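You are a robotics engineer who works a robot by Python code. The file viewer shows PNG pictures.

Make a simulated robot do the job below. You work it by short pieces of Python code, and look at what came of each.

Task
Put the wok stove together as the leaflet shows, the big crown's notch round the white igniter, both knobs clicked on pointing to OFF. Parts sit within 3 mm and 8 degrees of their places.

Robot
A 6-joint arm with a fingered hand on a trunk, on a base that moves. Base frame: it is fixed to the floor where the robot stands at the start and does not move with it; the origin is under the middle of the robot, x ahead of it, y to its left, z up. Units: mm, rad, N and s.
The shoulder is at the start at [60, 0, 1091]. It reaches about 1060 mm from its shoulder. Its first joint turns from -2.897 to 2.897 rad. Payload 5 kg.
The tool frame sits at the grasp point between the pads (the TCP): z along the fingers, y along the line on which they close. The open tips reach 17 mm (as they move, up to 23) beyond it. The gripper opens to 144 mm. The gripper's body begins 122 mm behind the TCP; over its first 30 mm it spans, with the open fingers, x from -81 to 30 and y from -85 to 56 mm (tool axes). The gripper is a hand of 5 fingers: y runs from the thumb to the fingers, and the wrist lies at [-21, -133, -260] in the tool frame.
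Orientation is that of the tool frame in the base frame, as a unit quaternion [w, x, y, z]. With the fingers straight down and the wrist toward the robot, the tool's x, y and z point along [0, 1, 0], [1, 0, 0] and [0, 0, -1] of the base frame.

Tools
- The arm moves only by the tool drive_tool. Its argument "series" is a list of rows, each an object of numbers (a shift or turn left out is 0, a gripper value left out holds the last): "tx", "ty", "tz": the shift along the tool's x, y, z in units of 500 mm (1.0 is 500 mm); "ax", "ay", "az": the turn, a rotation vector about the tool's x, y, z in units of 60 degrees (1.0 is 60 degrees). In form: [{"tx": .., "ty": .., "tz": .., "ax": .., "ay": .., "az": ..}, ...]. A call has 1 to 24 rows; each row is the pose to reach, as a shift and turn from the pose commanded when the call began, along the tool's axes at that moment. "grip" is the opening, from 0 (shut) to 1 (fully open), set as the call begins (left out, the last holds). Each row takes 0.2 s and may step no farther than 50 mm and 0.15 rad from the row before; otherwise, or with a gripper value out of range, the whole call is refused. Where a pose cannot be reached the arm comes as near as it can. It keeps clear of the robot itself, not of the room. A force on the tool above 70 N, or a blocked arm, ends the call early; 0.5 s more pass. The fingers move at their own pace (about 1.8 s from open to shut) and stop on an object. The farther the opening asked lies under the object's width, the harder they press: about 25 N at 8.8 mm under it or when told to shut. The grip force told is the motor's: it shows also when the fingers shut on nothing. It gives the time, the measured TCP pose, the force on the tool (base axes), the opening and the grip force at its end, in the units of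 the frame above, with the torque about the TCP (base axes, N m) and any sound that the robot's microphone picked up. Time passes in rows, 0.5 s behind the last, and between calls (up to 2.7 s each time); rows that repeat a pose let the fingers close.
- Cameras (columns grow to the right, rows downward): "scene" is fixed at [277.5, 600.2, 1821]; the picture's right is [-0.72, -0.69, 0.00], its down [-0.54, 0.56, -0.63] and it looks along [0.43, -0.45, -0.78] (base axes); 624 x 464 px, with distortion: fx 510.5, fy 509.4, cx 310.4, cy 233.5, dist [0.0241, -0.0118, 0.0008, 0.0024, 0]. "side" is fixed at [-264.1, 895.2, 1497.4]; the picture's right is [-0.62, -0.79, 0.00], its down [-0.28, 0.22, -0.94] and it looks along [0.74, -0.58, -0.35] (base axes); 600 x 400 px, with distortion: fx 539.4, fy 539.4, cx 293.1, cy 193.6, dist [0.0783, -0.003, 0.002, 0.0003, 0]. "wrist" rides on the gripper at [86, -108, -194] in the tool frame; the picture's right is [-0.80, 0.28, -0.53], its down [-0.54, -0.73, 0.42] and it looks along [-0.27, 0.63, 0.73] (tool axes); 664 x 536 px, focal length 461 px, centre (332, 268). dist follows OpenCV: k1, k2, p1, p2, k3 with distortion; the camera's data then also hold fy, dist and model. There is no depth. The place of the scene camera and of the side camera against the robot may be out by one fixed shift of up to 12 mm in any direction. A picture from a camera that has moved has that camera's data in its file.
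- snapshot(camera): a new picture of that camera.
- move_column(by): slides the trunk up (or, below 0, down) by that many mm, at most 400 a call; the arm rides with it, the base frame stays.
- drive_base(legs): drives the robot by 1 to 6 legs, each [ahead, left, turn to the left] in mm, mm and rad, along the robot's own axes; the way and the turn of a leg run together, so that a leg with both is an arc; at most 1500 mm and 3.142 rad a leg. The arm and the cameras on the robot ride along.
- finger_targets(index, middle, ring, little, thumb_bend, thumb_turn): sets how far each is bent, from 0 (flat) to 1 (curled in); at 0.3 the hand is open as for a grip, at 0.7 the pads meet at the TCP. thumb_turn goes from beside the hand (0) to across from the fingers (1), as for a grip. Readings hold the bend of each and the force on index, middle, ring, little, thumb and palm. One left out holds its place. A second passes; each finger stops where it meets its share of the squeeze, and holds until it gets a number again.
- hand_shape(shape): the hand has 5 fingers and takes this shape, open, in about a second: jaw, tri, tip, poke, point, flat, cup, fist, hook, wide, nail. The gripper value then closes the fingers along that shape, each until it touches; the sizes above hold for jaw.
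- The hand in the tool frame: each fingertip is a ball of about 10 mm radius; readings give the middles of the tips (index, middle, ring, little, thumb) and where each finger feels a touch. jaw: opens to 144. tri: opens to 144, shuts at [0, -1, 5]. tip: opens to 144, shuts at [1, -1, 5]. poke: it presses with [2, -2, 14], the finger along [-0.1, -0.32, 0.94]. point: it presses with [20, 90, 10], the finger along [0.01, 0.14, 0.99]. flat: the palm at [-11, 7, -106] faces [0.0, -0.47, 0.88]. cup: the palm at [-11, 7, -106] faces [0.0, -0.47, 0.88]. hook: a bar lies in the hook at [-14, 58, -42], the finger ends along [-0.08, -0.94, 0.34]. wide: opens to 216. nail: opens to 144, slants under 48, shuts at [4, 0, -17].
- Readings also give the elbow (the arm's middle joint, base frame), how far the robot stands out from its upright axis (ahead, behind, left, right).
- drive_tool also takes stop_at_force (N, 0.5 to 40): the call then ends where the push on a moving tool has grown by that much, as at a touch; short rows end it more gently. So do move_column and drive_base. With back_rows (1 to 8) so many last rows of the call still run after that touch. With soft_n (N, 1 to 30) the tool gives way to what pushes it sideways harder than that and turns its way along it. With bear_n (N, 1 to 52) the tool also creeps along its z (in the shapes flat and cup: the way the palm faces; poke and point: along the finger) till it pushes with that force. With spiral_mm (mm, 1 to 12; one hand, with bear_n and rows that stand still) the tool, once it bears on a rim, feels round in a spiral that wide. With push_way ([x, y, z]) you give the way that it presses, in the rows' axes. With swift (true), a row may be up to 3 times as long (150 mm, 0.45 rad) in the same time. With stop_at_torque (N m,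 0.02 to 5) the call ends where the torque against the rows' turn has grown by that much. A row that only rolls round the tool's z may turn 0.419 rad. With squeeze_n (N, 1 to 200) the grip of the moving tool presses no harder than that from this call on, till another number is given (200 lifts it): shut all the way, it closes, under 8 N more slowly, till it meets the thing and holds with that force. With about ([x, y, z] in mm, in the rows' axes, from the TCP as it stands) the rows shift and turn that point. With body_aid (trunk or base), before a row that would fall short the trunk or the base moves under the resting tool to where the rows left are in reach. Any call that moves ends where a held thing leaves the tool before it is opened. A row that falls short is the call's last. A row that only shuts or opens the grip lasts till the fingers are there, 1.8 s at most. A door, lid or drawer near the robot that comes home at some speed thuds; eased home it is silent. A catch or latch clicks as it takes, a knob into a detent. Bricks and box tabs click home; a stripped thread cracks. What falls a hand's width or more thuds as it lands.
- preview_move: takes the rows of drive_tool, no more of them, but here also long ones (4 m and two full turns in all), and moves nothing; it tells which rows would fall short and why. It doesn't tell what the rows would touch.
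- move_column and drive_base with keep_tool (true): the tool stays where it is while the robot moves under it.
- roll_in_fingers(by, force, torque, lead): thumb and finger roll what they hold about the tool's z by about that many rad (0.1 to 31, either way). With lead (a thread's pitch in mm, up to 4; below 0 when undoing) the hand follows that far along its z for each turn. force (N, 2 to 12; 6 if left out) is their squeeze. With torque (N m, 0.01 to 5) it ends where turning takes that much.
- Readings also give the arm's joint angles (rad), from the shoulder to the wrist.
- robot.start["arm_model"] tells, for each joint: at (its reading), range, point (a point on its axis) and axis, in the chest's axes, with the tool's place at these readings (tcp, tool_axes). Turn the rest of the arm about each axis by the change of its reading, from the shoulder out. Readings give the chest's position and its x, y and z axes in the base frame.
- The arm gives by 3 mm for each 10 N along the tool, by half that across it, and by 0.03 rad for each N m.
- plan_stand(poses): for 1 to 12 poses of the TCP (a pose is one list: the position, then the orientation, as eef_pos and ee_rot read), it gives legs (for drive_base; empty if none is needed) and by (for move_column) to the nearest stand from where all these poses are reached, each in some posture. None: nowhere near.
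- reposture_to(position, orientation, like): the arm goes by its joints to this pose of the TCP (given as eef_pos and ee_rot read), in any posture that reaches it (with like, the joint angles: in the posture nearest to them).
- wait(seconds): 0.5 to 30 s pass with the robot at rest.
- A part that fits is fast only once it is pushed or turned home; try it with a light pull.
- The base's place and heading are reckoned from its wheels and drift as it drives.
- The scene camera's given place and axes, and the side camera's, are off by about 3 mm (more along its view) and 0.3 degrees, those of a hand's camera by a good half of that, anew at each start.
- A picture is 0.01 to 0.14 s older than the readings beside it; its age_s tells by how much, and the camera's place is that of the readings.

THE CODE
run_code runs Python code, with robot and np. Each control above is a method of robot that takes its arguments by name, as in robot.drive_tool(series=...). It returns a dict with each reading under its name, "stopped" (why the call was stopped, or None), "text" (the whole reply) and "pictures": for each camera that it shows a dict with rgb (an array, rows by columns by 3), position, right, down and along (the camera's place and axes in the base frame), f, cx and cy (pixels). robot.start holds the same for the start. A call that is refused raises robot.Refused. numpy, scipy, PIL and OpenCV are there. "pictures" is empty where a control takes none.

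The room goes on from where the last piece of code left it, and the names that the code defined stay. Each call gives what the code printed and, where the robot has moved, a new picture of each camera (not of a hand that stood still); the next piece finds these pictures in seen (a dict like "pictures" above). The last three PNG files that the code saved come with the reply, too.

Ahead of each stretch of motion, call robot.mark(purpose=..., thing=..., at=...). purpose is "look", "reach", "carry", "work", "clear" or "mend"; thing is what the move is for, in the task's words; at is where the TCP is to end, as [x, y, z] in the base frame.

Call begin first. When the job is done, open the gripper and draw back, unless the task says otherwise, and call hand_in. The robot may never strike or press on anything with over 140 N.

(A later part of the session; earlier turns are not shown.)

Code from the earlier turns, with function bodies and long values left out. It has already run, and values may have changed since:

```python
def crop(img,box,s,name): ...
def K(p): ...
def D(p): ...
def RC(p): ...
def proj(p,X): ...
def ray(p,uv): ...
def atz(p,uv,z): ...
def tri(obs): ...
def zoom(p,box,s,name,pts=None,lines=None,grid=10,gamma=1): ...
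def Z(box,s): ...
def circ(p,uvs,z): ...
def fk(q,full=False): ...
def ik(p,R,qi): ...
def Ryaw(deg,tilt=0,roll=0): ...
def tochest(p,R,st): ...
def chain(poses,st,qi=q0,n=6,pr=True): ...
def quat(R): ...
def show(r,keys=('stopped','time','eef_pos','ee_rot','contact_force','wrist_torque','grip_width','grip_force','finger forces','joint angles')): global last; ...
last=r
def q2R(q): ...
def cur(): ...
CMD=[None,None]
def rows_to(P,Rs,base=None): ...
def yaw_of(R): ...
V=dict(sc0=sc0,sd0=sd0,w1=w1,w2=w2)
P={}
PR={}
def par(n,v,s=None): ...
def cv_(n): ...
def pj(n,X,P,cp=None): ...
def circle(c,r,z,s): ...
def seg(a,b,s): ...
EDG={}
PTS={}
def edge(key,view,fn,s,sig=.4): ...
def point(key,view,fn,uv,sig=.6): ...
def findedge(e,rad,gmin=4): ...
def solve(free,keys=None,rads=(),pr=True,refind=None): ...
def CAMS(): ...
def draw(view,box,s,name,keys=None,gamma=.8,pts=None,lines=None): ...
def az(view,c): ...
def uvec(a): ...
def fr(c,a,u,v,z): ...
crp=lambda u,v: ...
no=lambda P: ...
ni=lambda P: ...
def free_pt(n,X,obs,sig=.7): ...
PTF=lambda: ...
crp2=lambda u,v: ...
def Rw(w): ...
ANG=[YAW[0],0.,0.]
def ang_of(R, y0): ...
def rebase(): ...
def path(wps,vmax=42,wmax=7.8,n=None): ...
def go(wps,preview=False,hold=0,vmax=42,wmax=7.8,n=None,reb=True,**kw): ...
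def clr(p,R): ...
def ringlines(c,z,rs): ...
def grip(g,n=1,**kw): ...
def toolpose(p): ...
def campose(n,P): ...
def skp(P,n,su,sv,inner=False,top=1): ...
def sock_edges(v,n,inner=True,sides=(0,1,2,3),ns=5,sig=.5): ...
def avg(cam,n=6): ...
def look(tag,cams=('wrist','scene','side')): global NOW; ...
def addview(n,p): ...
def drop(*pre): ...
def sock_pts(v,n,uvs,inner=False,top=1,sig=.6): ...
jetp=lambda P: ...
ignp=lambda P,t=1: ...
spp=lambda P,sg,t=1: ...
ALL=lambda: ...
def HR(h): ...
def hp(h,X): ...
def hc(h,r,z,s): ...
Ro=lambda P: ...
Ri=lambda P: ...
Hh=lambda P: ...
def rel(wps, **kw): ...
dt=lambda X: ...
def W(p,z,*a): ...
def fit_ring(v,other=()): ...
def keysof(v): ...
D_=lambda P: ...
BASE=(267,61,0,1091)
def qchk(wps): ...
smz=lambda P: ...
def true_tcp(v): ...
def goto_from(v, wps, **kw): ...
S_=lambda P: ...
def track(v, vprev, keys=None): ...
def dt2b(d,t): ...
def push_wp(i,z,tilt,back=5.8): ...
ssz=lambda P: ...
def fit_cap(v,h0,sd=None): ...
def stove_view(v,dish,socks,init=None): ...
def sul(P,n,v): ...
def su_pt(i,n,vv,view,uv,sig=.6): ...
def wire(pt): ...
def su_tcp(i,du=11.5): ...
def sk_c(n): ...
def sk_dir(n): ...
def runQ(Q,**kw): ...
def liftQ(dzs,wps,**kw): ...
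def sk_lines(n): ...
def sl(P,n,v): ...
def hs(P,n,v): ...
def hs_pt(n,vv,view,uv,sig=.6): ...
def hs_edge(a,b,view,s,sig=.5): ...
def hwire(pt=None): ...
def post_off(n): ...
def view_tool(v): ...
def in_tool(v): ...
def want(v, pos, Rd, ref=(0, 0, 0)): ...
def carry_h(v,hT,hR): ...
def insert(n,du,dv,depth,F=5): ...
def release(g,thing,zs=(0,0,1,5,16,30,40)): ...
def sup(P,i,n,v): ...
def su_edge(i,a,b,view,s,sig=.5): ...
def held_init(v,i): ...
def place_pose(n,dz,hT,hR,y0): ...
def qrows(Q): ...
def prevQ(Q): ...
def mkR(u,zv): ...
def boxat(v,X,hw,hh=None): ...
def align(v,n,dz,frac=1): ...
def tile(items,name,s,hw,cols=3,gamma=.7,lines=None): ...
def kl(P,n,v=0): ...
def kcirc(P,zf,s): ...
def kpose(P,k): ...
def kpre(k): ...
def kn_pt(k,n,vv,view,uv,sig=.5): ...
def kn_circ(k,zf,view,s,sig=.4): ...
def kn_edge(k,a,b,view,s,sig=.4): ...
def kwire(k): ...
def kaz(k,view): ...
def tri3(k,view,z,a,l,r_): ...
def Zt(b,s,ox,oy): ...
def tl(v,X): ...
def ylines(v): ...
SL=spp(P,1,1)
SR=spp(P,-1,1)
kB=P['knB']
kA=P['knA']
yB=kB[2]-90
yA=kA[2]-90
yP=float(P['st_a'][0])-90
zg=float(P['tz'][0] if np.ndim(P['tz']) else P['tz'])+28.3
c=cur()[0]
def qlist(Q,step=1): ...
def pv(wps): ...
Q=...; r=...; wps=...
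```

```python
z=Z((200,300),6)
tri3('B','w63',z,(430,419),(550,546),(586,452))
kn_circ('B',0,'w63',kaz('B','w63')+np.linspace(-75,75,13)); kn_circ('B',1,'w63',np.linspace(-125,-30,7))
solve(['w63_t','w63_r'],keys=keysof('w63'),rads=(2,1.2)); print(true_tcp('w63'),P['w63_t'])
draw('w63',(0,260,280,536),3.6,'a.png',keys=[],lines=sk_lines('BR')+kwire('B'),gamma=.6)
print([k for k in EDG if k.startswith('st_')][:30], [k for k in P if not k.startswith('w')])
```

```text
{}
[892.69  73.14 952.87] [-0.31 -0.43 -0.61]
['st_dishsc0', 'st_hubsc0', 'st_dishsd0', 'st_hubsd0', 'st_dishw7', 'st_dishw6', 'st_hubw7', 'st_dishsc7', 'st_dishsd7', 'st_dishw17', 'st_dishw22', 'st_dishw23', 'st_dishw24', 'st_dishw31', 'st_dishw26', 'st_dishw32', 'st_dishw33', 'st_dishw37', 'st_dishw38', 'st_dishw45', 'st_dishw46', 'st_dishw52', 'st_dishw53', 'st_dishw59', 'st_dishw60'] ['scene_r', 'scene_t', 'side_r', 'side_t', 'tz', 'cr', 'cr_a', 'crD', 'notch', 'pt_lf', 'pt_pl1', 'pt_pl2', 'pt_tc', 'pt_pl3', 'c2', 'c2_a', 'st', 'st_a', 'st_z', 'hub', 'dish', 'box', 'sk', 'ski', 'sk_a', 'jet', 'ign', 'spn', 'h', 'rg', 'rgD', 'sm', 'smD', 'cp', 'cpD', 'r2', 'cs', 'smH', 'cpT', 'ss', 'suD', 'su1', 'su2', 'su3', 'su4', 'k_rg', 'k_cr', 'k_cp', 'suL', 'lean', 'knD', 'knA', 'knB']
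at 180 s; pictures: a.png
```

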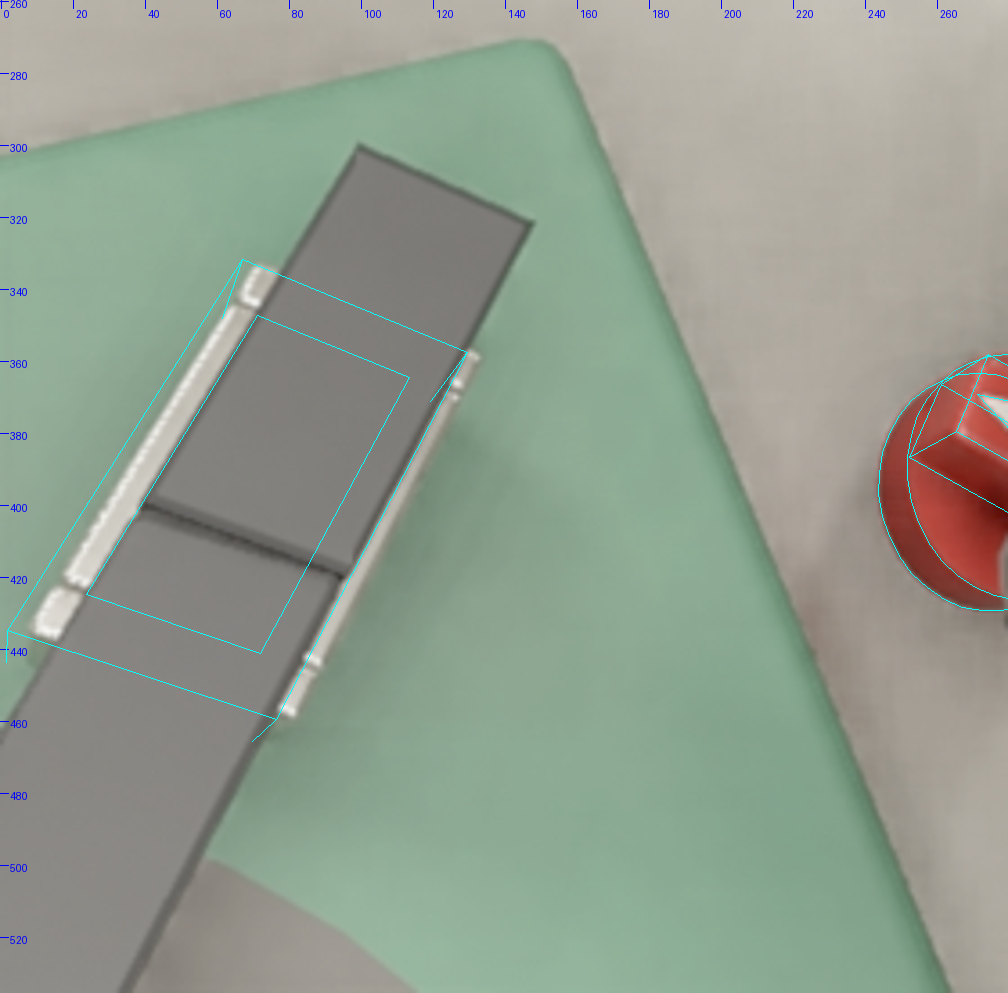

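```python
z=Z((0,260),3.6)
sock_pts('w63','BR',[z(254,263),z(481,355),z(292,718),z(30,631)],sig=1.0)
solve(['w63_t','w63_r'],keys=keysof('w63'),rads=(1.2,)); print(true_tcp('w63'),P['w63_t'],P['w63_r'], cur()[0])
solve(['w63_t','w63_r','knB'],keys=keysof('w63')+['knB'],rads=(1.2,)); print(true_tcp('w63'),P['w63_t'],P['w63_r'], cur()[0])
```

```text
{'sk_BR(-1, 1)01w63': 1.32}
[892.56  74.05 954.4 ] [-0.45  0.48  0.92] [-0.14  0.06 -0.07] [893.5  74.5 954.5]
knB [892.55  73.17  49.78] +- [0.03 0.03 0.47]
{'knB_bt1w56': 1.37, 'sk_BR(-1, 1)01w63': 1.32}
[892.56  74.05 954.38] [-0.44  0.48  0.9 ] [-0.14  0.06 -0.07] [893.5  74.5 954.5]
at 180 s; pictures: none, as the robot has not moved
```

```python
kB=P['knB']; yB=kB[2]-90
tg=kB[:2]-0.5*uvec(yB)[:2]
r=goto_from('w63',[W(tg,928.6,yB)],vmax=11,stop_at_force=5)
look(64)
P['w64_t'][:]=P['w63_t']; P['w64_r'][:]=P['w63_r']
draw('w64',(0,240,400,536),2.7,'a.png',keys=[],lines=sk_lines('BR')+kwire('B'),gamma=.6)
zoom(cv_('w64'),(240,310,380,440),7,'b.png',grid=10,gamma=.6)
```

```text
stopped: None | time: 181.4 | eef_pos: [892.6, 72.4, 928.0] | ee_rot: [0.001, 0.907, 0.421, -0.001] | contact_force: [0.2, 0.4, -0.8] | wrist_torque: [0.03, 0.01, 0.01] | grip_width: 27.4 | grip_force: 0.0 | finger forces: [0.0, 0.1, 0.1, 0.1, 0.0, 0.1] | joint angles: [-0.18, 0.236, 0.0, 2.042, -1.105, 0.731, 1.393]
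    ["joints allow a turn about the tool's z of: [3.142, -0.349]"]
   err [-0.5  -1.55 -0.72] [-0.15  0.06  0.02]
w64 [893.11  74.07 927.92] [-40.44  -0.1   -0.16] 1
at 181 s; pictures: scene, wrist, side, a.png, b.png
```

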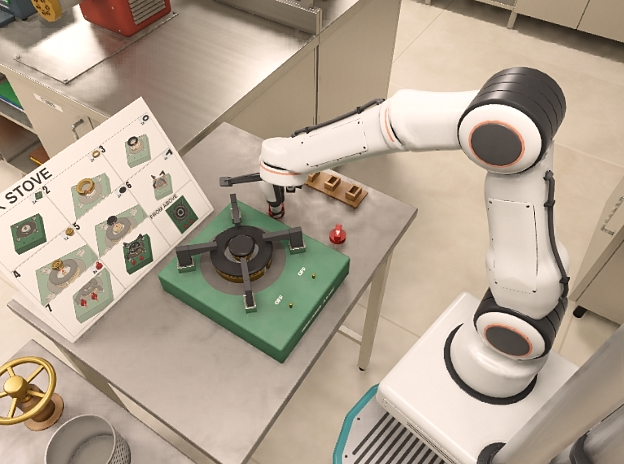

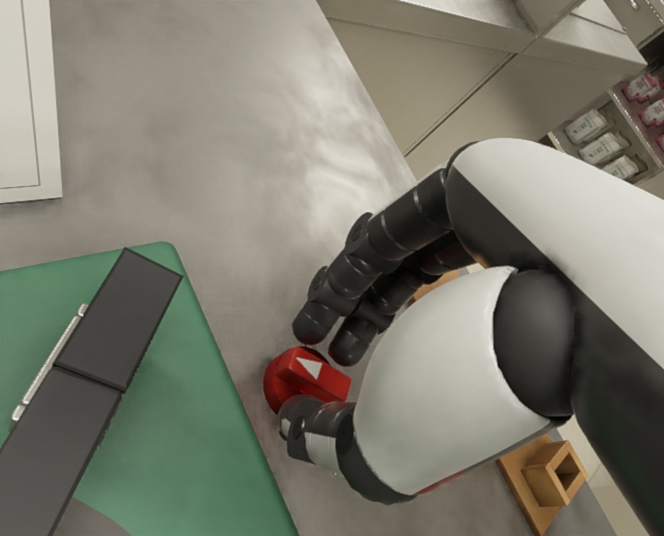

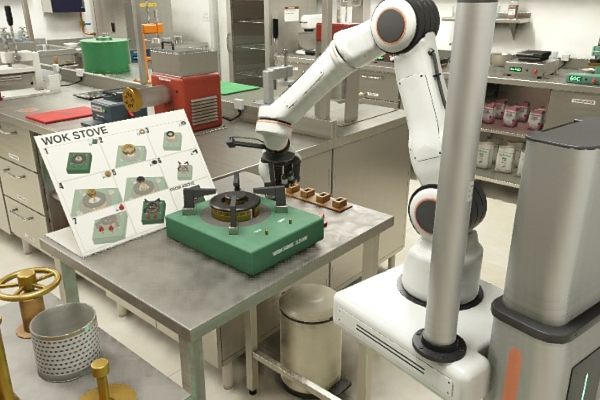

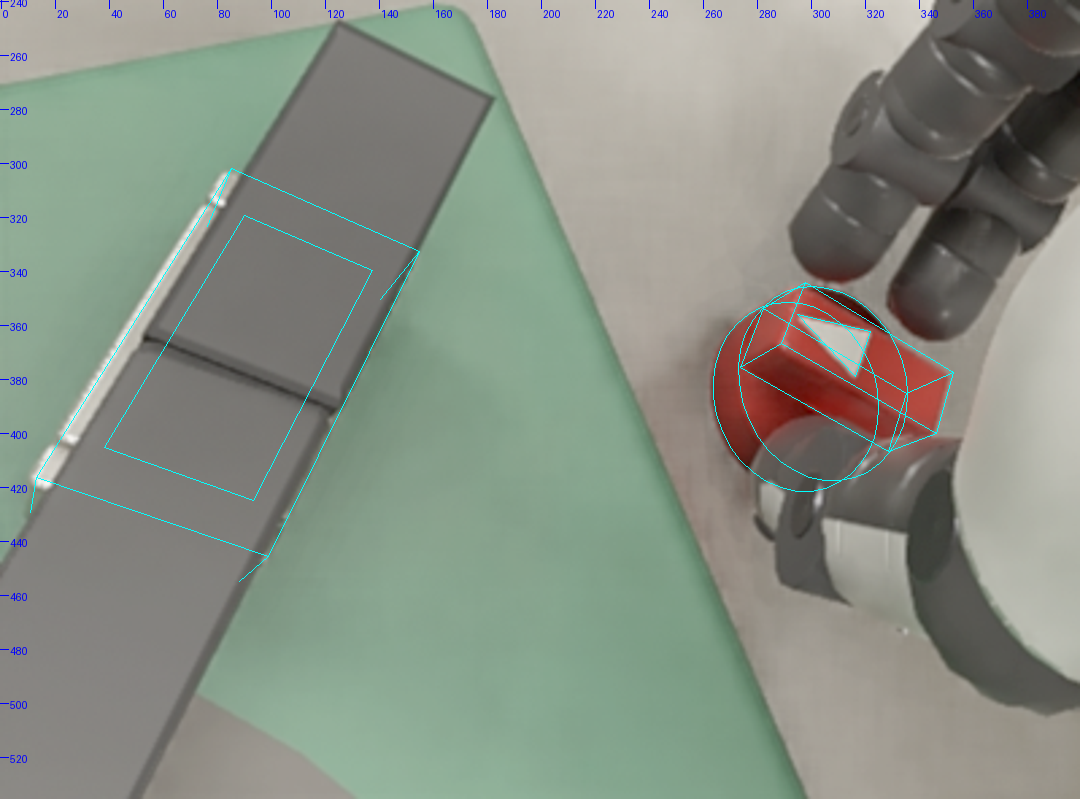

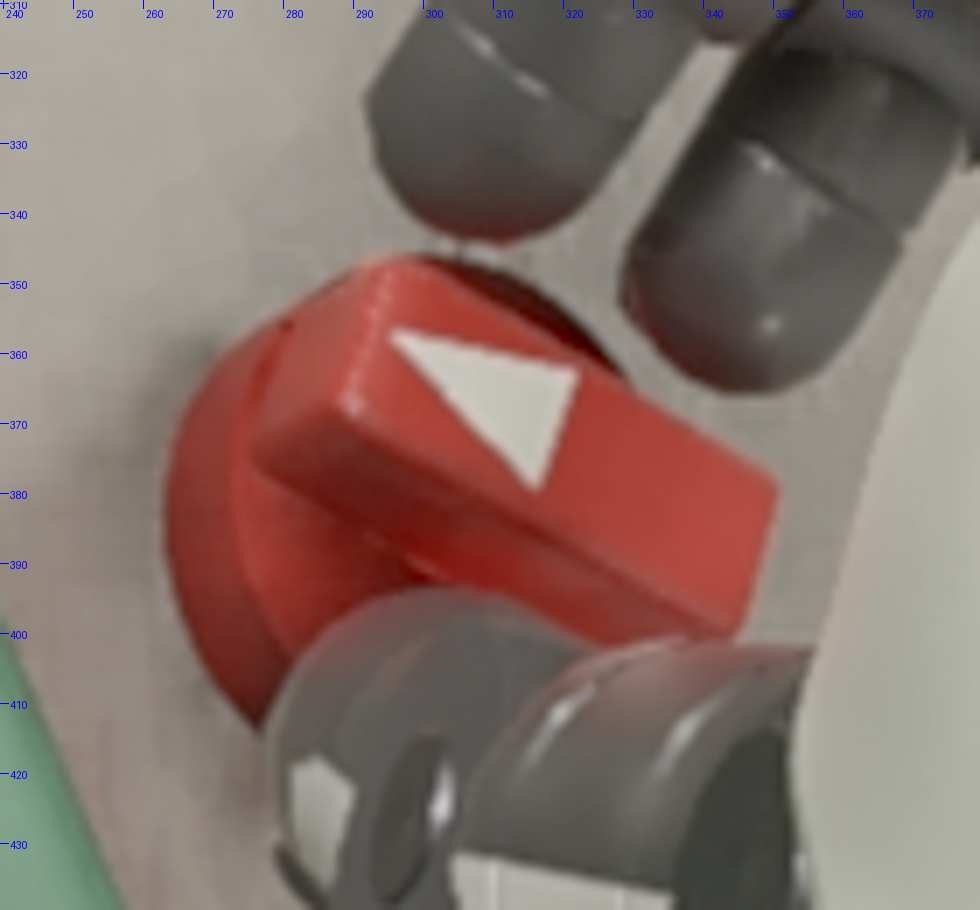

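```python
z=Z((240,310),7)
tri3('B','w64',z,(386,331),(537,494),(580,371))
kn_circ('B',0,'w64',kaz('B','w64')+np.linspace(-50,30,9))
solve(['w64_t','w64_r'],keys=keysof('w64'),rads=(1.5,)); T,R=view_tool('w64'); print(T,R.T@(kpose(P,'B')[:3]-T))
r=grip(0.0,n=6,squeeze_n=20)
look(65,('wrist',))
zoom(cv_('w65'),(240,310,380,440),7,'b.png',grid=10,gamma=.6)
```

```text
{}
[893.22  73.05 927.13] [-0.26 -0.64 26.68]
stopped: None | time: 183.5 | eef_pos: [892.9, 73.4, 928.1] | ee_rot: [0.001, 0.907, 0.421, 0.0] | contact_force: [0.0, 1.2, 0.9] | wrist_torque: [0.04, -0.01, -0.01] | grip_width: 11.0 | grip_force: 16.0 | finger forces: [7.3, 4.6, 0.0, 0.1, 12.6, 0.1] | joint angles: [-0.18, 0.236, 0.0, 2.042, -1.105, 0.731, 1.393]
    ['mean force: [0.04, -0.03, 0.32]', 'touch: [[7.8, 13.3, 14.7], [-14.6, 6.4, 6.0], -, -, [-1.9, -12.9, 8.3]]', "joints allow a turn about the tool's z of: [3.142, -0.349]"]
    [[11.6, 12.2, 6.0], [-13.5, 13.5, 3.8], [-34.8, -9.1, -88.3], [-51.9, -9.1, -97.2], [-1.7, -17.9, 4.4]]
w65 [893.12  73.76 928.77] [-40.32  -0.15  -0.06] 1
at 184 s; pictures: scene, wrist, side, b.png
```

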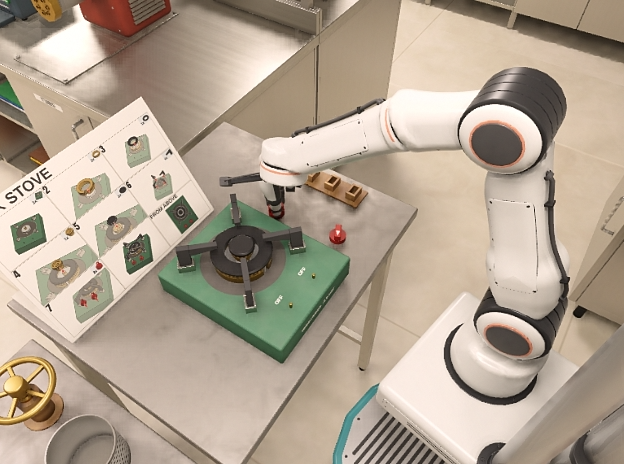

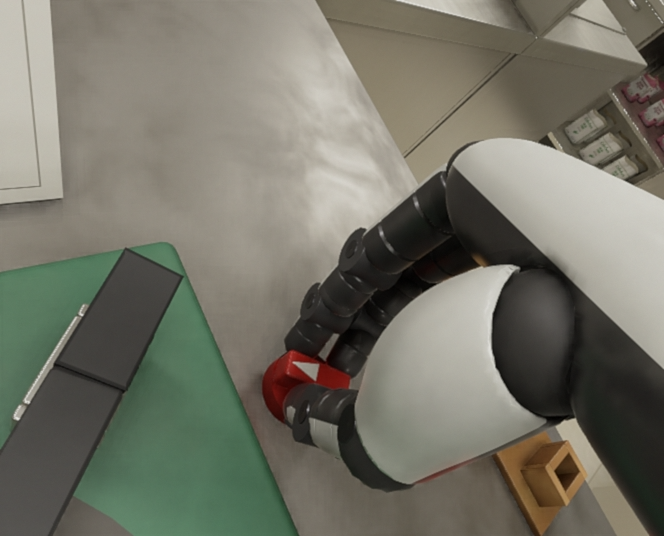

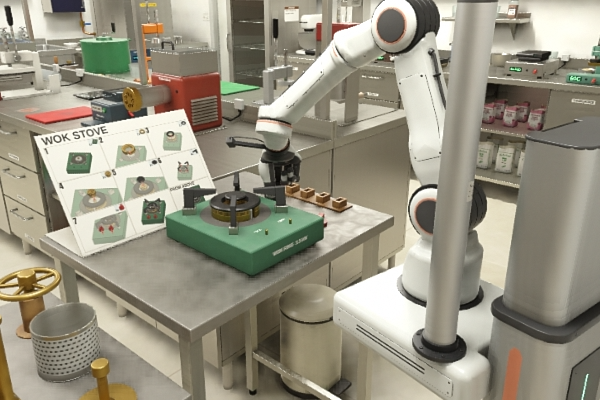

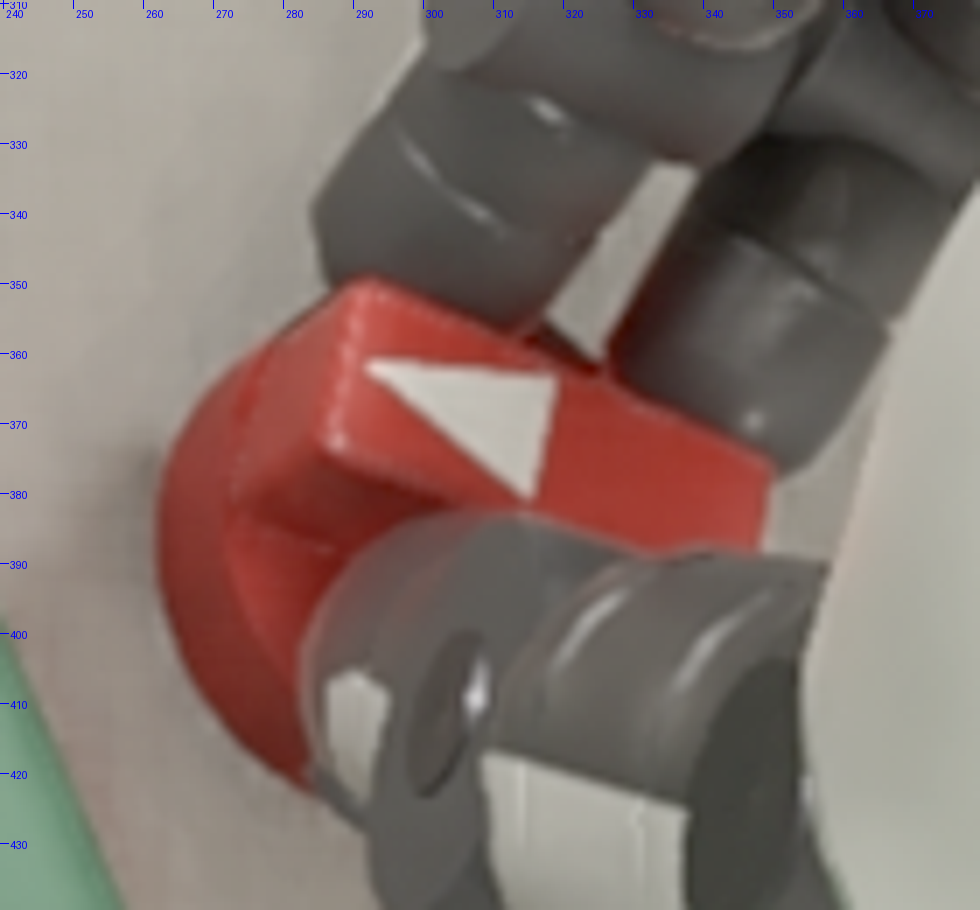

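```python
P['w65_t'][:]=P['w64_t']+V['w64']['tp']-V['w65']['tp']+[.3,.5,.1]; P['w65_r'][:]=P['w64_r']
drop('h_'); P['h']=kpose(P,'B').copy(); P['h'][5]+=8; PR['h']=(P['h'].copy(),np.array([3,3,.7,4,4,10]))
z=Z((240,310),7)
tri3('h','w65',z,(362,366),(531,502),(559,377))
solve(['h'],keys=['h_'])
kn_circ('h',0,'w65',kaz('h','w65')+np.linspace(-50,30,9)); kn_edge('h',('ft',-1),('bt',-1),'w65',np.linspace(.1,.9,8))
solve(['h'],keys=['h_'],rads=(2,1.2)); hT,hR=in_tool('w65')
draw('w65',(240,310,380,440),7,'a.png',keys=[],lines=kwire('h'),gamma=.6)
print(last['text'])
```

```text
h [892.69  73.71 900.37  -1.35   0.24  57.73] +- [1.33 1.32 0.68 2.32 2.68 1.5 ]
{}
h [891.37  74.58 900.19   0.11   2.13  55.87] +- [0.25 0.31 0.66 0.6  0.65 0.54]
{'h_tbase1w65': 0.66, 'h_tbase-1w65': 0.67}
held in tool [-0.56 -2.37 27.04] axes u,z [ 0.99 -0.11  0.02] [ 0.02  0.03 -1.  ]
time: 183.5
eef_pos: [892.9, 73.4, 928.1]
ee_rot: [0.001, 0.907, 0.421, 0.0]
contact_force: [0.0, 1.2, 0.9]
mean force: [0.04, -0.03, 0.32]
wrist_torque: [0.04, -0.01, -0.01]
grip_width: 11.0
grip_force: 16.0
shape: tri
bend: [0.68, 0.68, 1.0, 1.0, 0.66, 1.0]
finger forces: [7.3, 4.6, 0.0, 0.1, 12.6, 0.1]
fingertips: [[11.6, 12.2, 6.0], [-13.5, 13.5, 3.8], [-34.8, -9.1, -88.3], [-51.9, -9.1, -97.2], [-1.7, -17.9, 4.4]]
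touch: [[7.8, 13.3, 14.7], [-14.6, 6.4, 6.0], -, -, [-1.9, -12.9, 8.3]]
joint angles: [-0.18, 0.236, 0.0, 2.042, -1.105, 0.731, 1.393]
elbow: [445.3, 81.0, 1424.9]
joints allow a turn about the tool's z of: [3.142, -0.349]
trunk travel left (down, up): [-500.0, 90.0]
robot x, y, heading: [267.0, 62.3, -0.005]
stands out: [688.0, 319.0, 319.0, 319.0]
chest position: [267.9, 61.5, 1091.9]
chest axes: [[1.0, -0.0003, -0.0009], [0.0003, 1.0, -0.0006], [0.0009, 0.0006, 1.0]]
at 184 s; pictures: a.png
```

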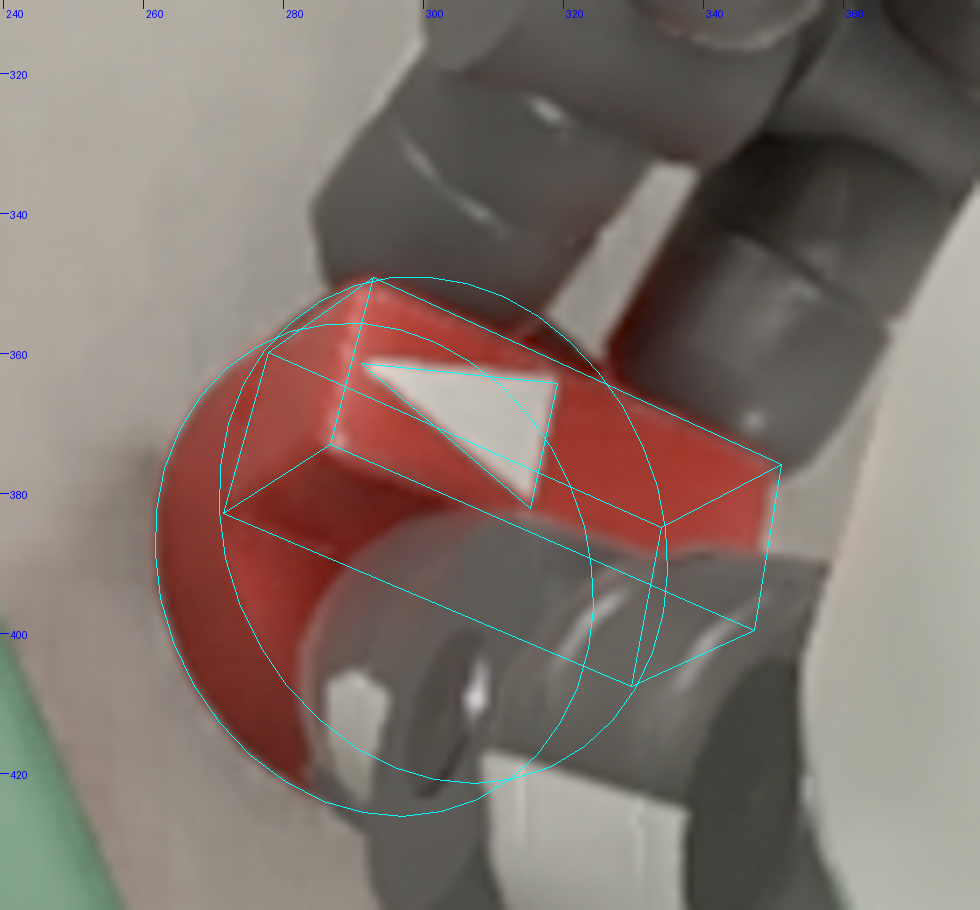

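```python
robot.mark(purpose='carry',thing='first knob',at=[float(SL[0]),float(SL[1]),998.])
rebase(); b=np.r_[CMD[0],ANG]
r=runQ([b+[0,0,zz,0,0,0] for zz in (2,7,14,18)])
look(66,('wrist',))
P['w66_t'][:]=P['w65_t']; carry_h('w66',hT,hR)
draw('w66',(240,310,380,440),7,'a.png',keys=[],lines=kwire('h'),gamma=.6)
print(r['fingertips'])
```

```text
stopped: None | time: 184.8 | eef_pos: [894.2, 72.3, 946.4] | ee_rot: [0.002, 0.907, 0.421, -0.001] | contact_force: [-0.6, -1.0, -0.6] | wrist_torque: [0.02, -0.02, 0.02] | grip_width: 9.3 | grip_force: 20.5 | finger forces: [9.7, 8.3, 0.1, 0.0, 16.6, 0.0] | joint angles: [-0.18, 0.208, 0.0, 2.028, -1.068, 0.763, 1.326]
    ['touch: [[9.5, 7.5, 10.8], [-13.7, 7.2, 7.1], -, -, [-1.9, -14.3, 9.7]]', "joints allow a turn about the tool's z of: [3.142, -0.349]"]
   err [ 1.3 -1.1  0.3] [-0.15  0.06 -0.  ]
w66 [893.85  73.16 946.05] [-40.29  -0.09  -0.12] 1
[[12.7, 11.3, 5.2], [-13.5, 13.5, 3.8], [-35.8, -6.2, -93.1], [-51.5, -8.1, -99.5], [0.1, -18.5, 4.1]]
at 185 s; pictures: scene, wrist, side, a.png
```

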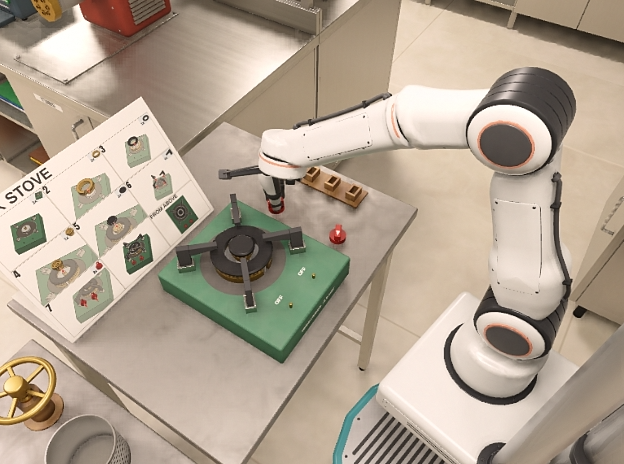

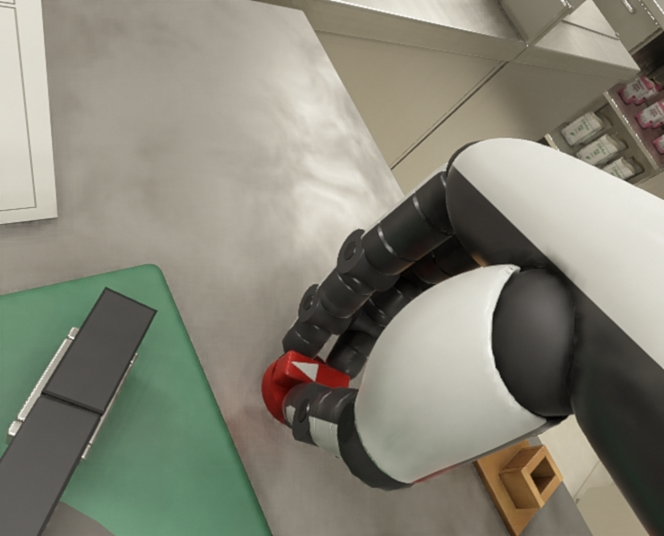

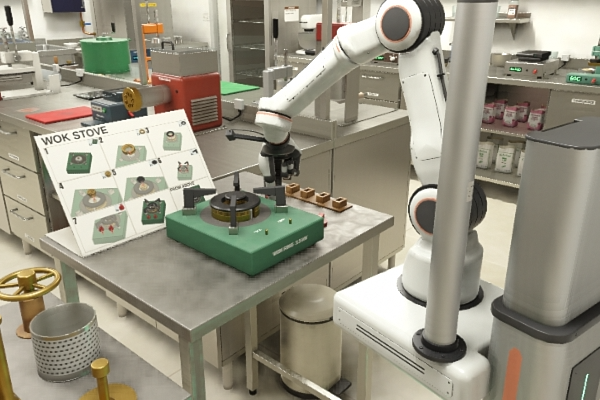

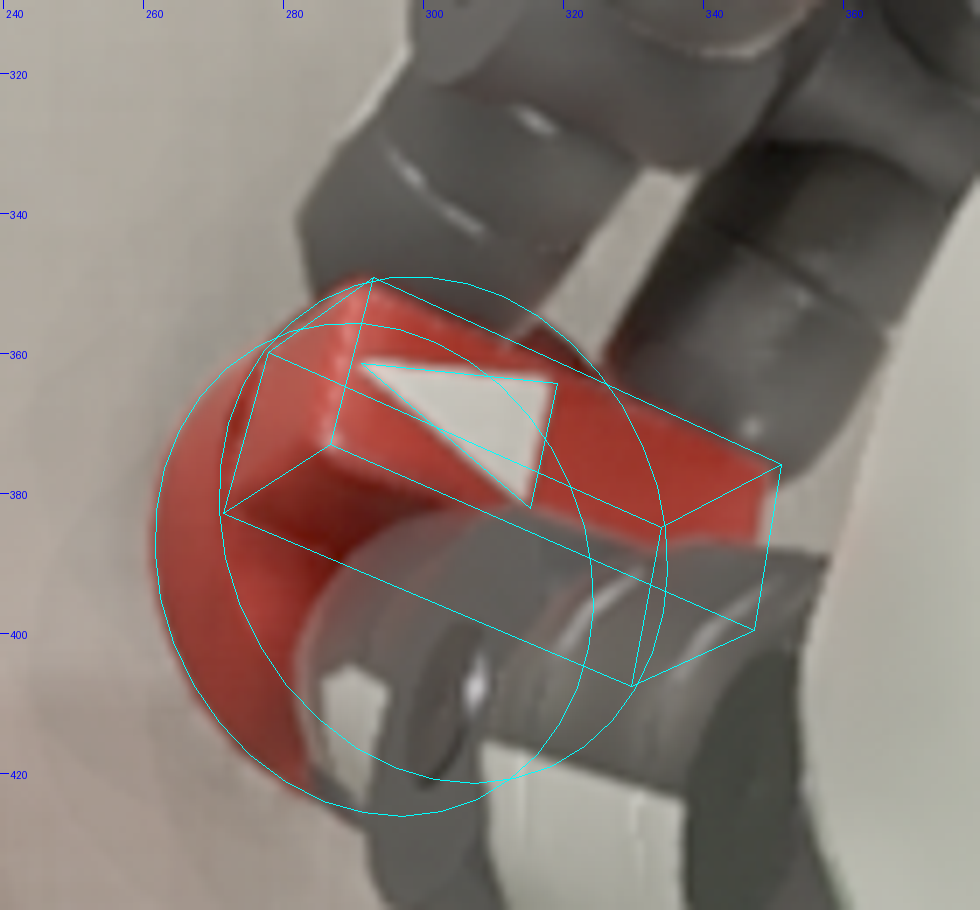

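```python
hT=hT+[.3,0,0]
def knob_pose(sp,dz,hT,hR,y0):
    Rd=HR([0,0,0,0,0,float(P['st_a'][0])]); R=Rd@hR.T
    return np.r_[sp+[0,0,dz]-R@hT,ang_of(R,y0)]
w=knob_pose(SL,10,hT,mkR(hR[:,0],(.01,.02,-1)),-80); print(w)
c=cur()[0]
wps=[(c[0]-8,c[1]-2,985,-42),(770,72,1038,-60),(675,165,1046,-78),(w[0]+1,w[1]-10,1036,w[3]+1,w[4],w[5]),tuple(w)]
rebase(); Q=path(wps,vmax=36); Q=np.vstack([Q[:-1],Q[-1]+[0,-.2,2,0,0,0],Q[-1]]); print(Q.round(1)); qrows(Q)
r=runQ(Q)
look(67)
carry_h('w67',hT,hR); print(P['h'],SL)
bsc=boxat('sc67',SL+[0,0,15],30); bsd=boxat('sd67',SL+[0,0,15],25); print(bsc,bsd)
bk=(220,310,380,460)
zoom(cv_('w67'),bk,6.5,'a.png',gamma=.6); zoom(cv_('sc67'),bsc,14,'b.png',gamma=.7); zoom(cv_('sd67'),bsd,17,'c.png',gamma=.7)
```

```text
[ 656.87  259.81 1017.94  -85.74   -1.15    0.57]
[[ 892.5   71.3  963.1  -40.7   -0.1   -0.1]
 [ 883.2   70.3  989.9  -42.6    0.     0. ]
 [ 856.7   70.5 1010.3  -46.8    0.     0. ]
 [ 825.8   70.9 1023.8  -51.3    0.     0. ]
 [ 793.5   71.4 1033.4  -56.2    0.     0. ]
 [ 760.5   73.5 1039.2  -61.6    0.     0. ]
 [ 731.3   89.5 1042.3  -66.7    0.     0. ]
 [ 707.2  112.9 1044.3  -71.     0.     0. ]
 [ 687.3  140.1 1045.6  -74.9    0.     0. ]
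 [ 673.1  170.5 1046.   -78.6   -0.     0. ]
 [ 665.2  203.2 1044.2  -81.3   -0.5    0.2]
 [ 659.7  236.1 1039.8  -83.6   -1.     0.5]
 [ 657.2  255.4 1028.9  -85.3   -1.1    0.6]
 [ 656.9  259.6 1019.9  -85.7   -1.1    0.6]
 [ 656.9  259.8 1017.9  -85.7   -1.1    0.6]]
max step 0.13 min q5 0.8 max err 0.0 end [-0.85  0.09  0.    1.99 -1.07  1.9   1.86]
stopped: None | time: 188.3 | eef_pos: [654.5, 259.6, 1017.9] | ee_rot: [0.008, 0.999, 0.036, 0.006] | contact_force: [-0.4, -0.8, -0.3] | wrist_torque: [-0.02, -0.06, -0.01] | grip_width: 10.2 | grip_force: 19.4 | finger forces: [12.1, 8.0, 0.0, 0.0, 17.5, 0.1] | joint angles: [-0.85, 0.073, 0.0, 2.004, -1.07, 1.894, 1.869]
    ['touch: [[9.1, 9.9, 12.2], [-14.2, 7.2, 7.2], -, -, [-2.0, -14.2, 9.4]]', "joints allow a turn about the tool's z of: [1.745, -1.745]"]
   err [-2.37 -0.21 -0.04] [ 0.21 -0.07 -0.13]
w67 [ 655.06  260.66 1018.06] [-85.81  -1.02   0.74] 1
[655.02 262.55 990.98   0.8    0.52  10.37] [656.74 261.64 980.86]
(259, 269, 319, 329) (240, 198, 290, 248)
at 188 s; pictures: scene, wrist, side, a.png, b.png, c.png
```

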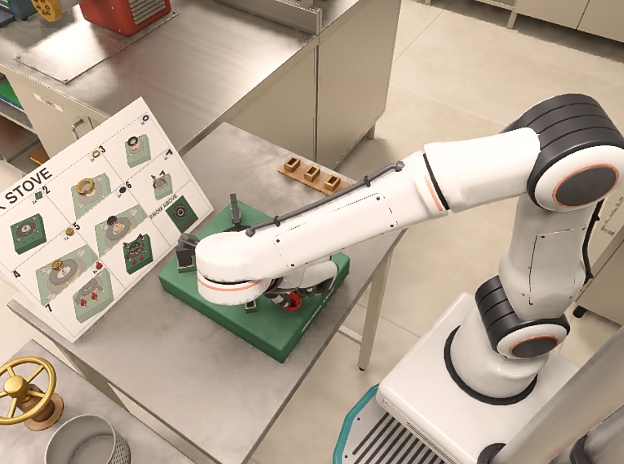

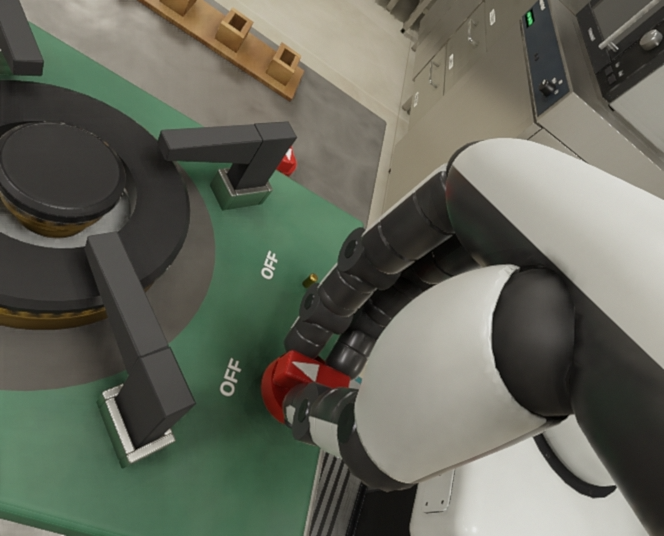

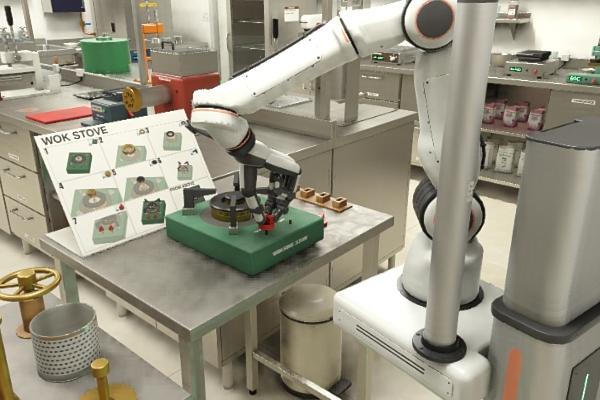

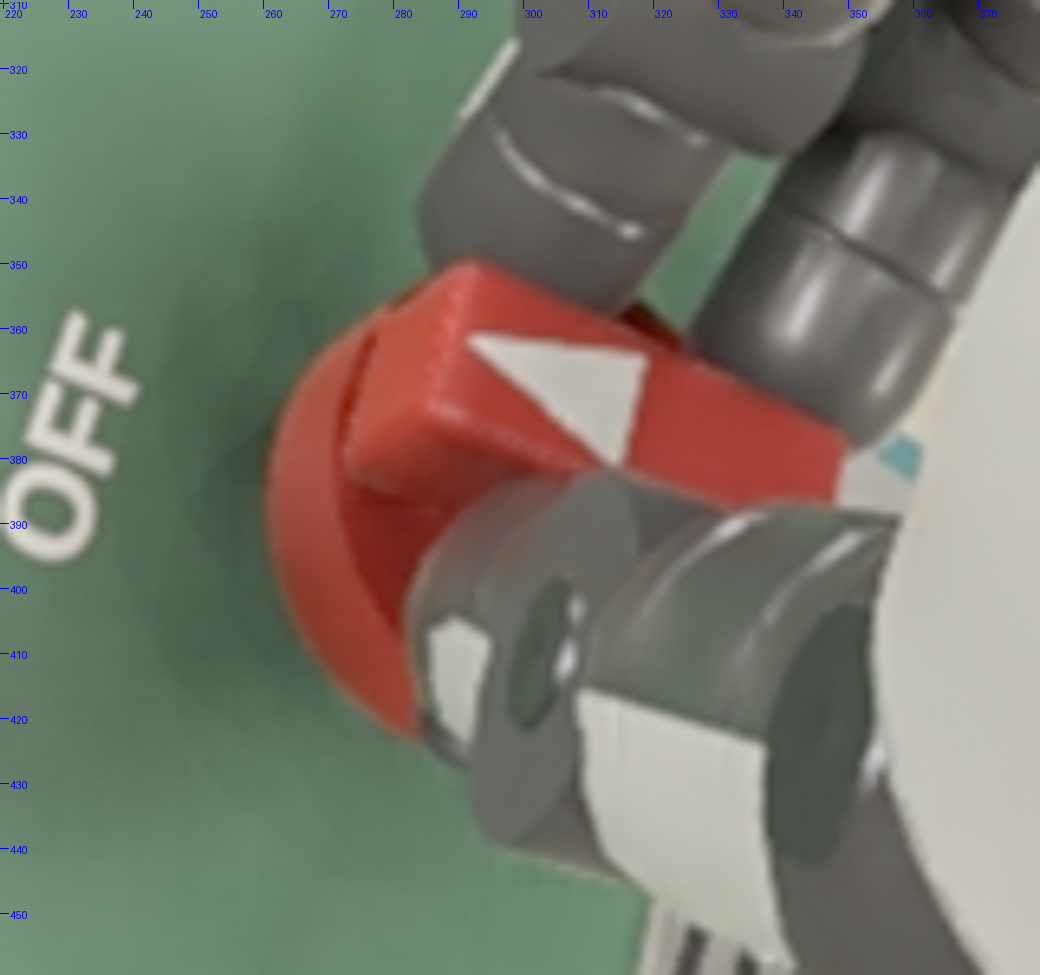

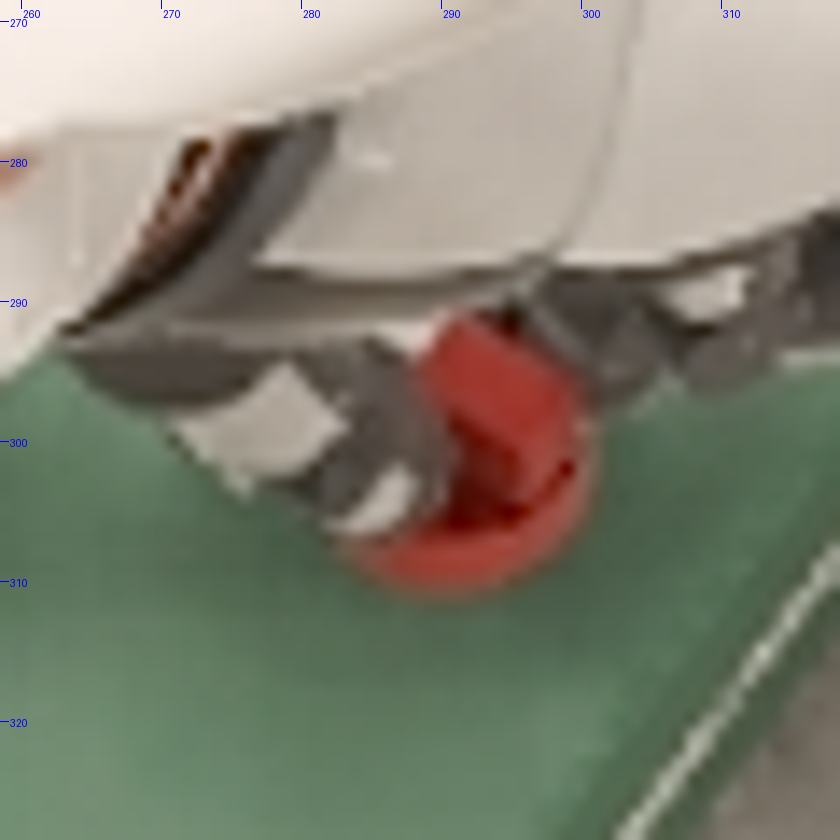

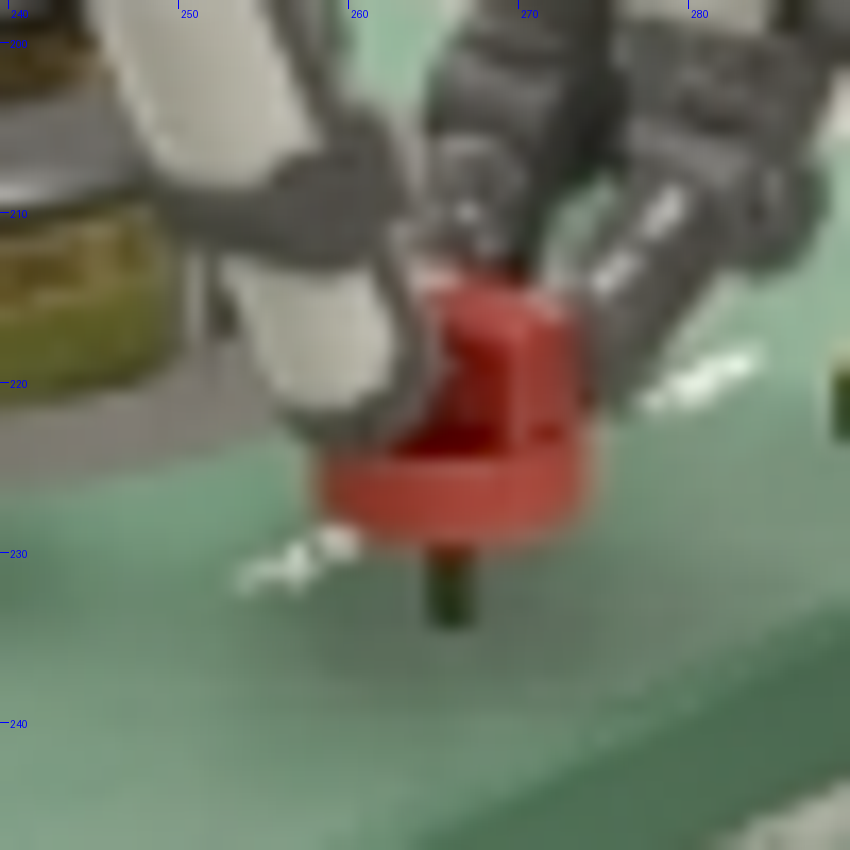

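```python
def splines(sg,r_=3.2):
    return [circle(spp(P,sg,0),r_,P['st_z']+P['spn'][2]*t_,np.arange(0,361,20)) for t_ in (0,1)]
for v,pv_ in(('w48','w46'),):
    P[v+'_t'][:]=0
    stove_view(v,np.r_[np.linspace(85,135,8),np.linspace(215,260,5)],['FR'])
stove_view('w67',np.r_[np.linspace(95,128,5),np.linspace(160,215,9)],[])
draw('w67',(60,140,340,480),3,'a.png',keys=['st_'],lines=sk_lines('FL')+sk_lines('FR')+splines(-1),gamma=.6)
tile([('w45',SL),('w45',SR),('w46',SL),('w46',SR),('w47',SR),('w48',SL),('w48',SR),('w67',SR)],'b.png',12,14,cols=3,lines=splines(1)+splines(-1))
print([k for k in PTS if 'sp' in k],P['spn'])
```

```text
{}
w48 true [ 721.67  307.39 1071.6 ] [ 0.42 -0.2  -0.16]
{}
w67 true [ 654.83  260.66 1018.09] [-0.23  0.01  0.04]
w45 (323, 320, 351, 348)
w45 (283, 228, 311, 256)
w46 (322, 320, 350, 348)
w46 (282, 226, 310, 254)
w47 (294, 213, 322, 241)
w48 (308, 330, 336, 358)
w48 (270, 239, 298, 267)
w67 (299, 262, 327, 290)
['st_spRsd0', 'st_spRsc0', 'st_spLsd0', 'st_spLsc0', 'st_spLw27', 'st_spLbw27', 'st_spRw31'] [-145.49   40.16   10.35]
at 188 s; pictures: a.png, b.png
```

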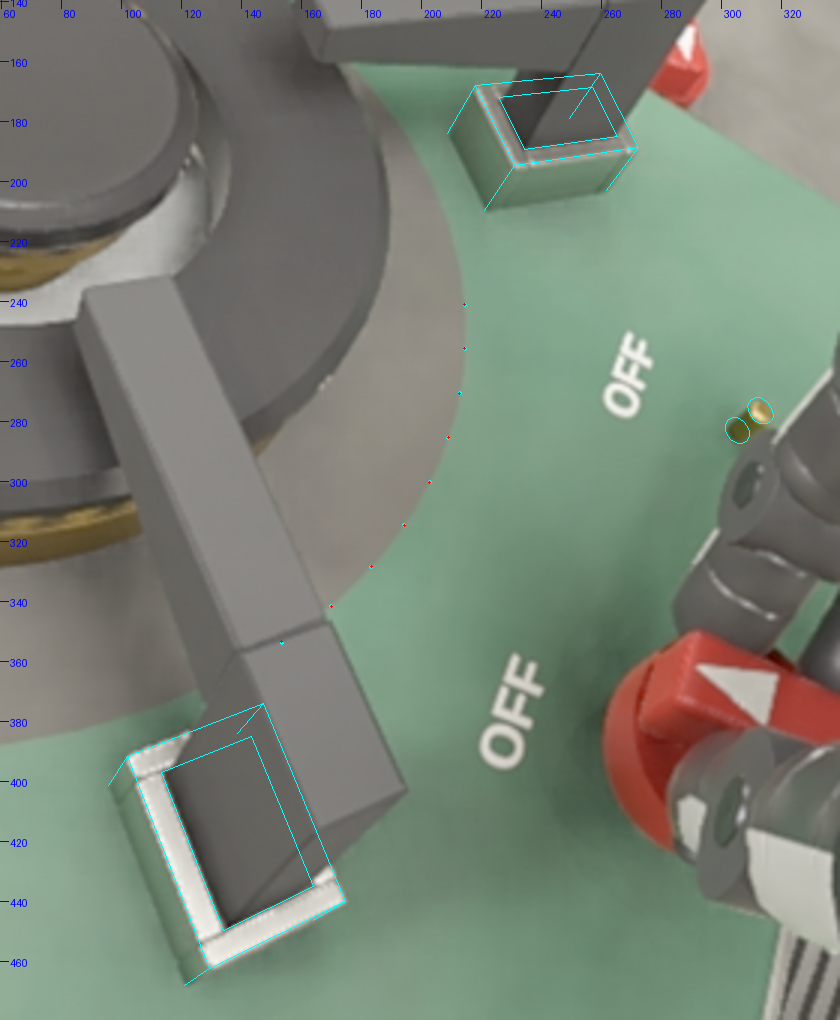

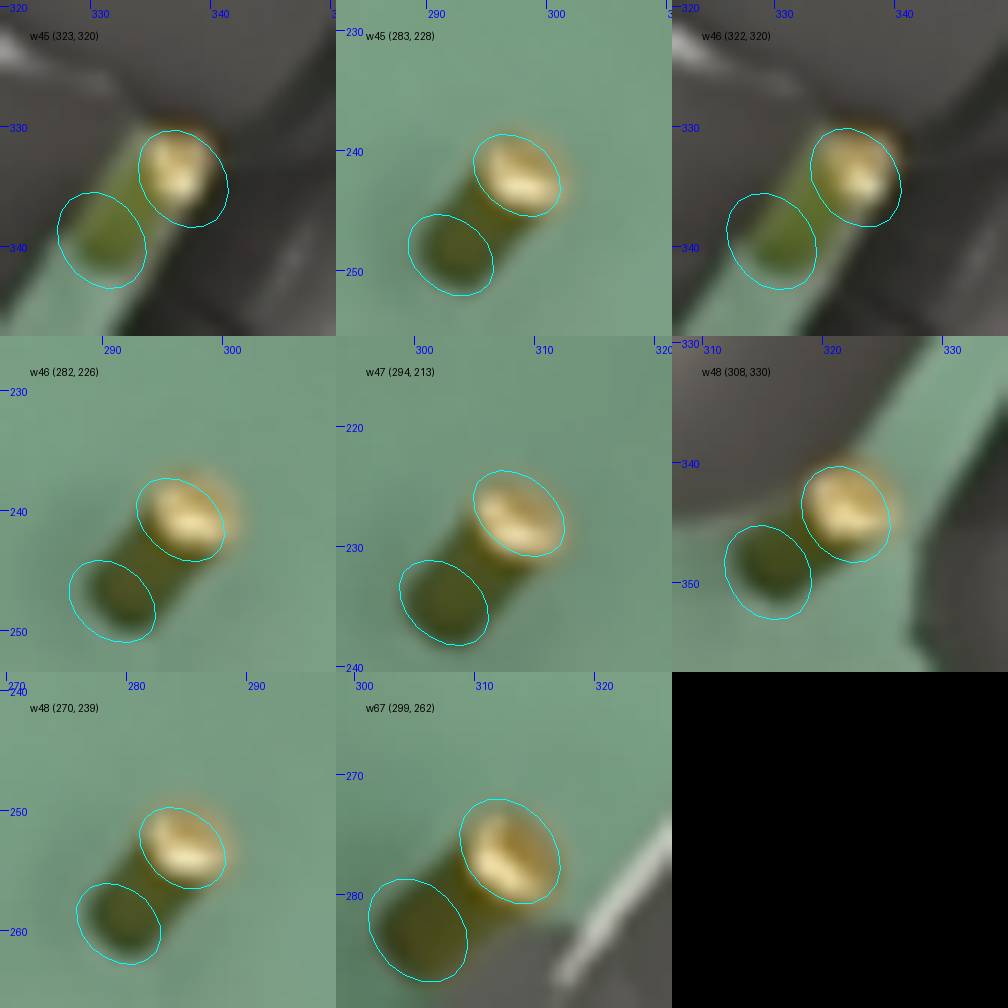

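```python
sock_edges('w67','FL',inner=False,sides=(2,3),ns=4)
sock_edges('w67','FR',inner=False,sides=(1,2),ns=3)
point('st_spRw67','w67',lambda P:spp(P,-1,1),(312.7,276.4),.4)
solve(['w67_t','w67_r'],keys=keysof('w67'),rads=(1.2,)); print(true_tcp('w67'))
drop('h_'); carry_h('w67',hT,hR); PR['h']=(P['h'].copy(),np.array([2,2,.8,2,2,3]))
z=Z(bk[:2],6.5)
tri3('h','w67',z,(463,337),(617,474),(648,355))
kn_circ('h',0,'w67',kaz('h','w67')+np.linspace(-50,30,9)); kn_edge('h',('ft',-1),('bt',-1),'w67',np.linspace(.1,.9,8)); kn_circ('h',1,'w67',kaz('h','w67')+np.linspace(-35,20,5))
kn_circ('h',0,'sc67',kaz('h','sc67')+np.linspace(-45,80,9),.5); kn_circ('h',0,'sd67',kaz('h','sd67')+np.r_[np.linspace(-35,-20,2),np.linspace(20,70,4)],.5)
solve(['h'],keys=['h_'],rads=(1.5,1.2)); hT,hR=in_tool('w67')
def knob_off(sp):
    a=float(P['st_a'][0]); u=np.r_[uvec(a)[:2],0]; v=np.r_[uvec(a+90)[:2],0]; d=P['h'][:3]-sp; ax=HR(P['h'])[:,2]
    print('knob off d,t,z',round(d@u,2),round(d@v,2),round(d[2],2),'leans d,t',np.degrees([ax@u,ax@v]).round(2),'yaw err',round((P['h'][5]-a+180)%360-180,2)); return d
knob_off(SL)
draw('w67',bk,6.5,'a.png',keys=[],lines=kwire('h')+splines(1),gamma=.6); draw('sc67',bsc,14,'b.png',keys=[],lines=kwire('h')+splines(1),gamma=.7); draw('sd67',bsd,17,'c.png',keys=[],lines=kwire('h')+splines(1)+splines(-1),gamma=.7)
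```

```text
{'sk_FR10w67': 0.69}
[ 654.8   260.64 1018.06]
h [654.78 262.53 990.2    1.25  -0.66  10.25] +- [0.19 0.26 0.36 0.59 0.53 0.56]
{}
held in tool [-0.25 -2.39 27.82] axes u,z [ 0.99 -0.11 -0.  ] [ 0.    0.04 -1.  ]
knob off d,t,z -1.77 1.23 9.34 leans d,t [-0.87 -1.11] yaw err -0.2
at 188 s; pictures: a.png, b.png, c.png
```

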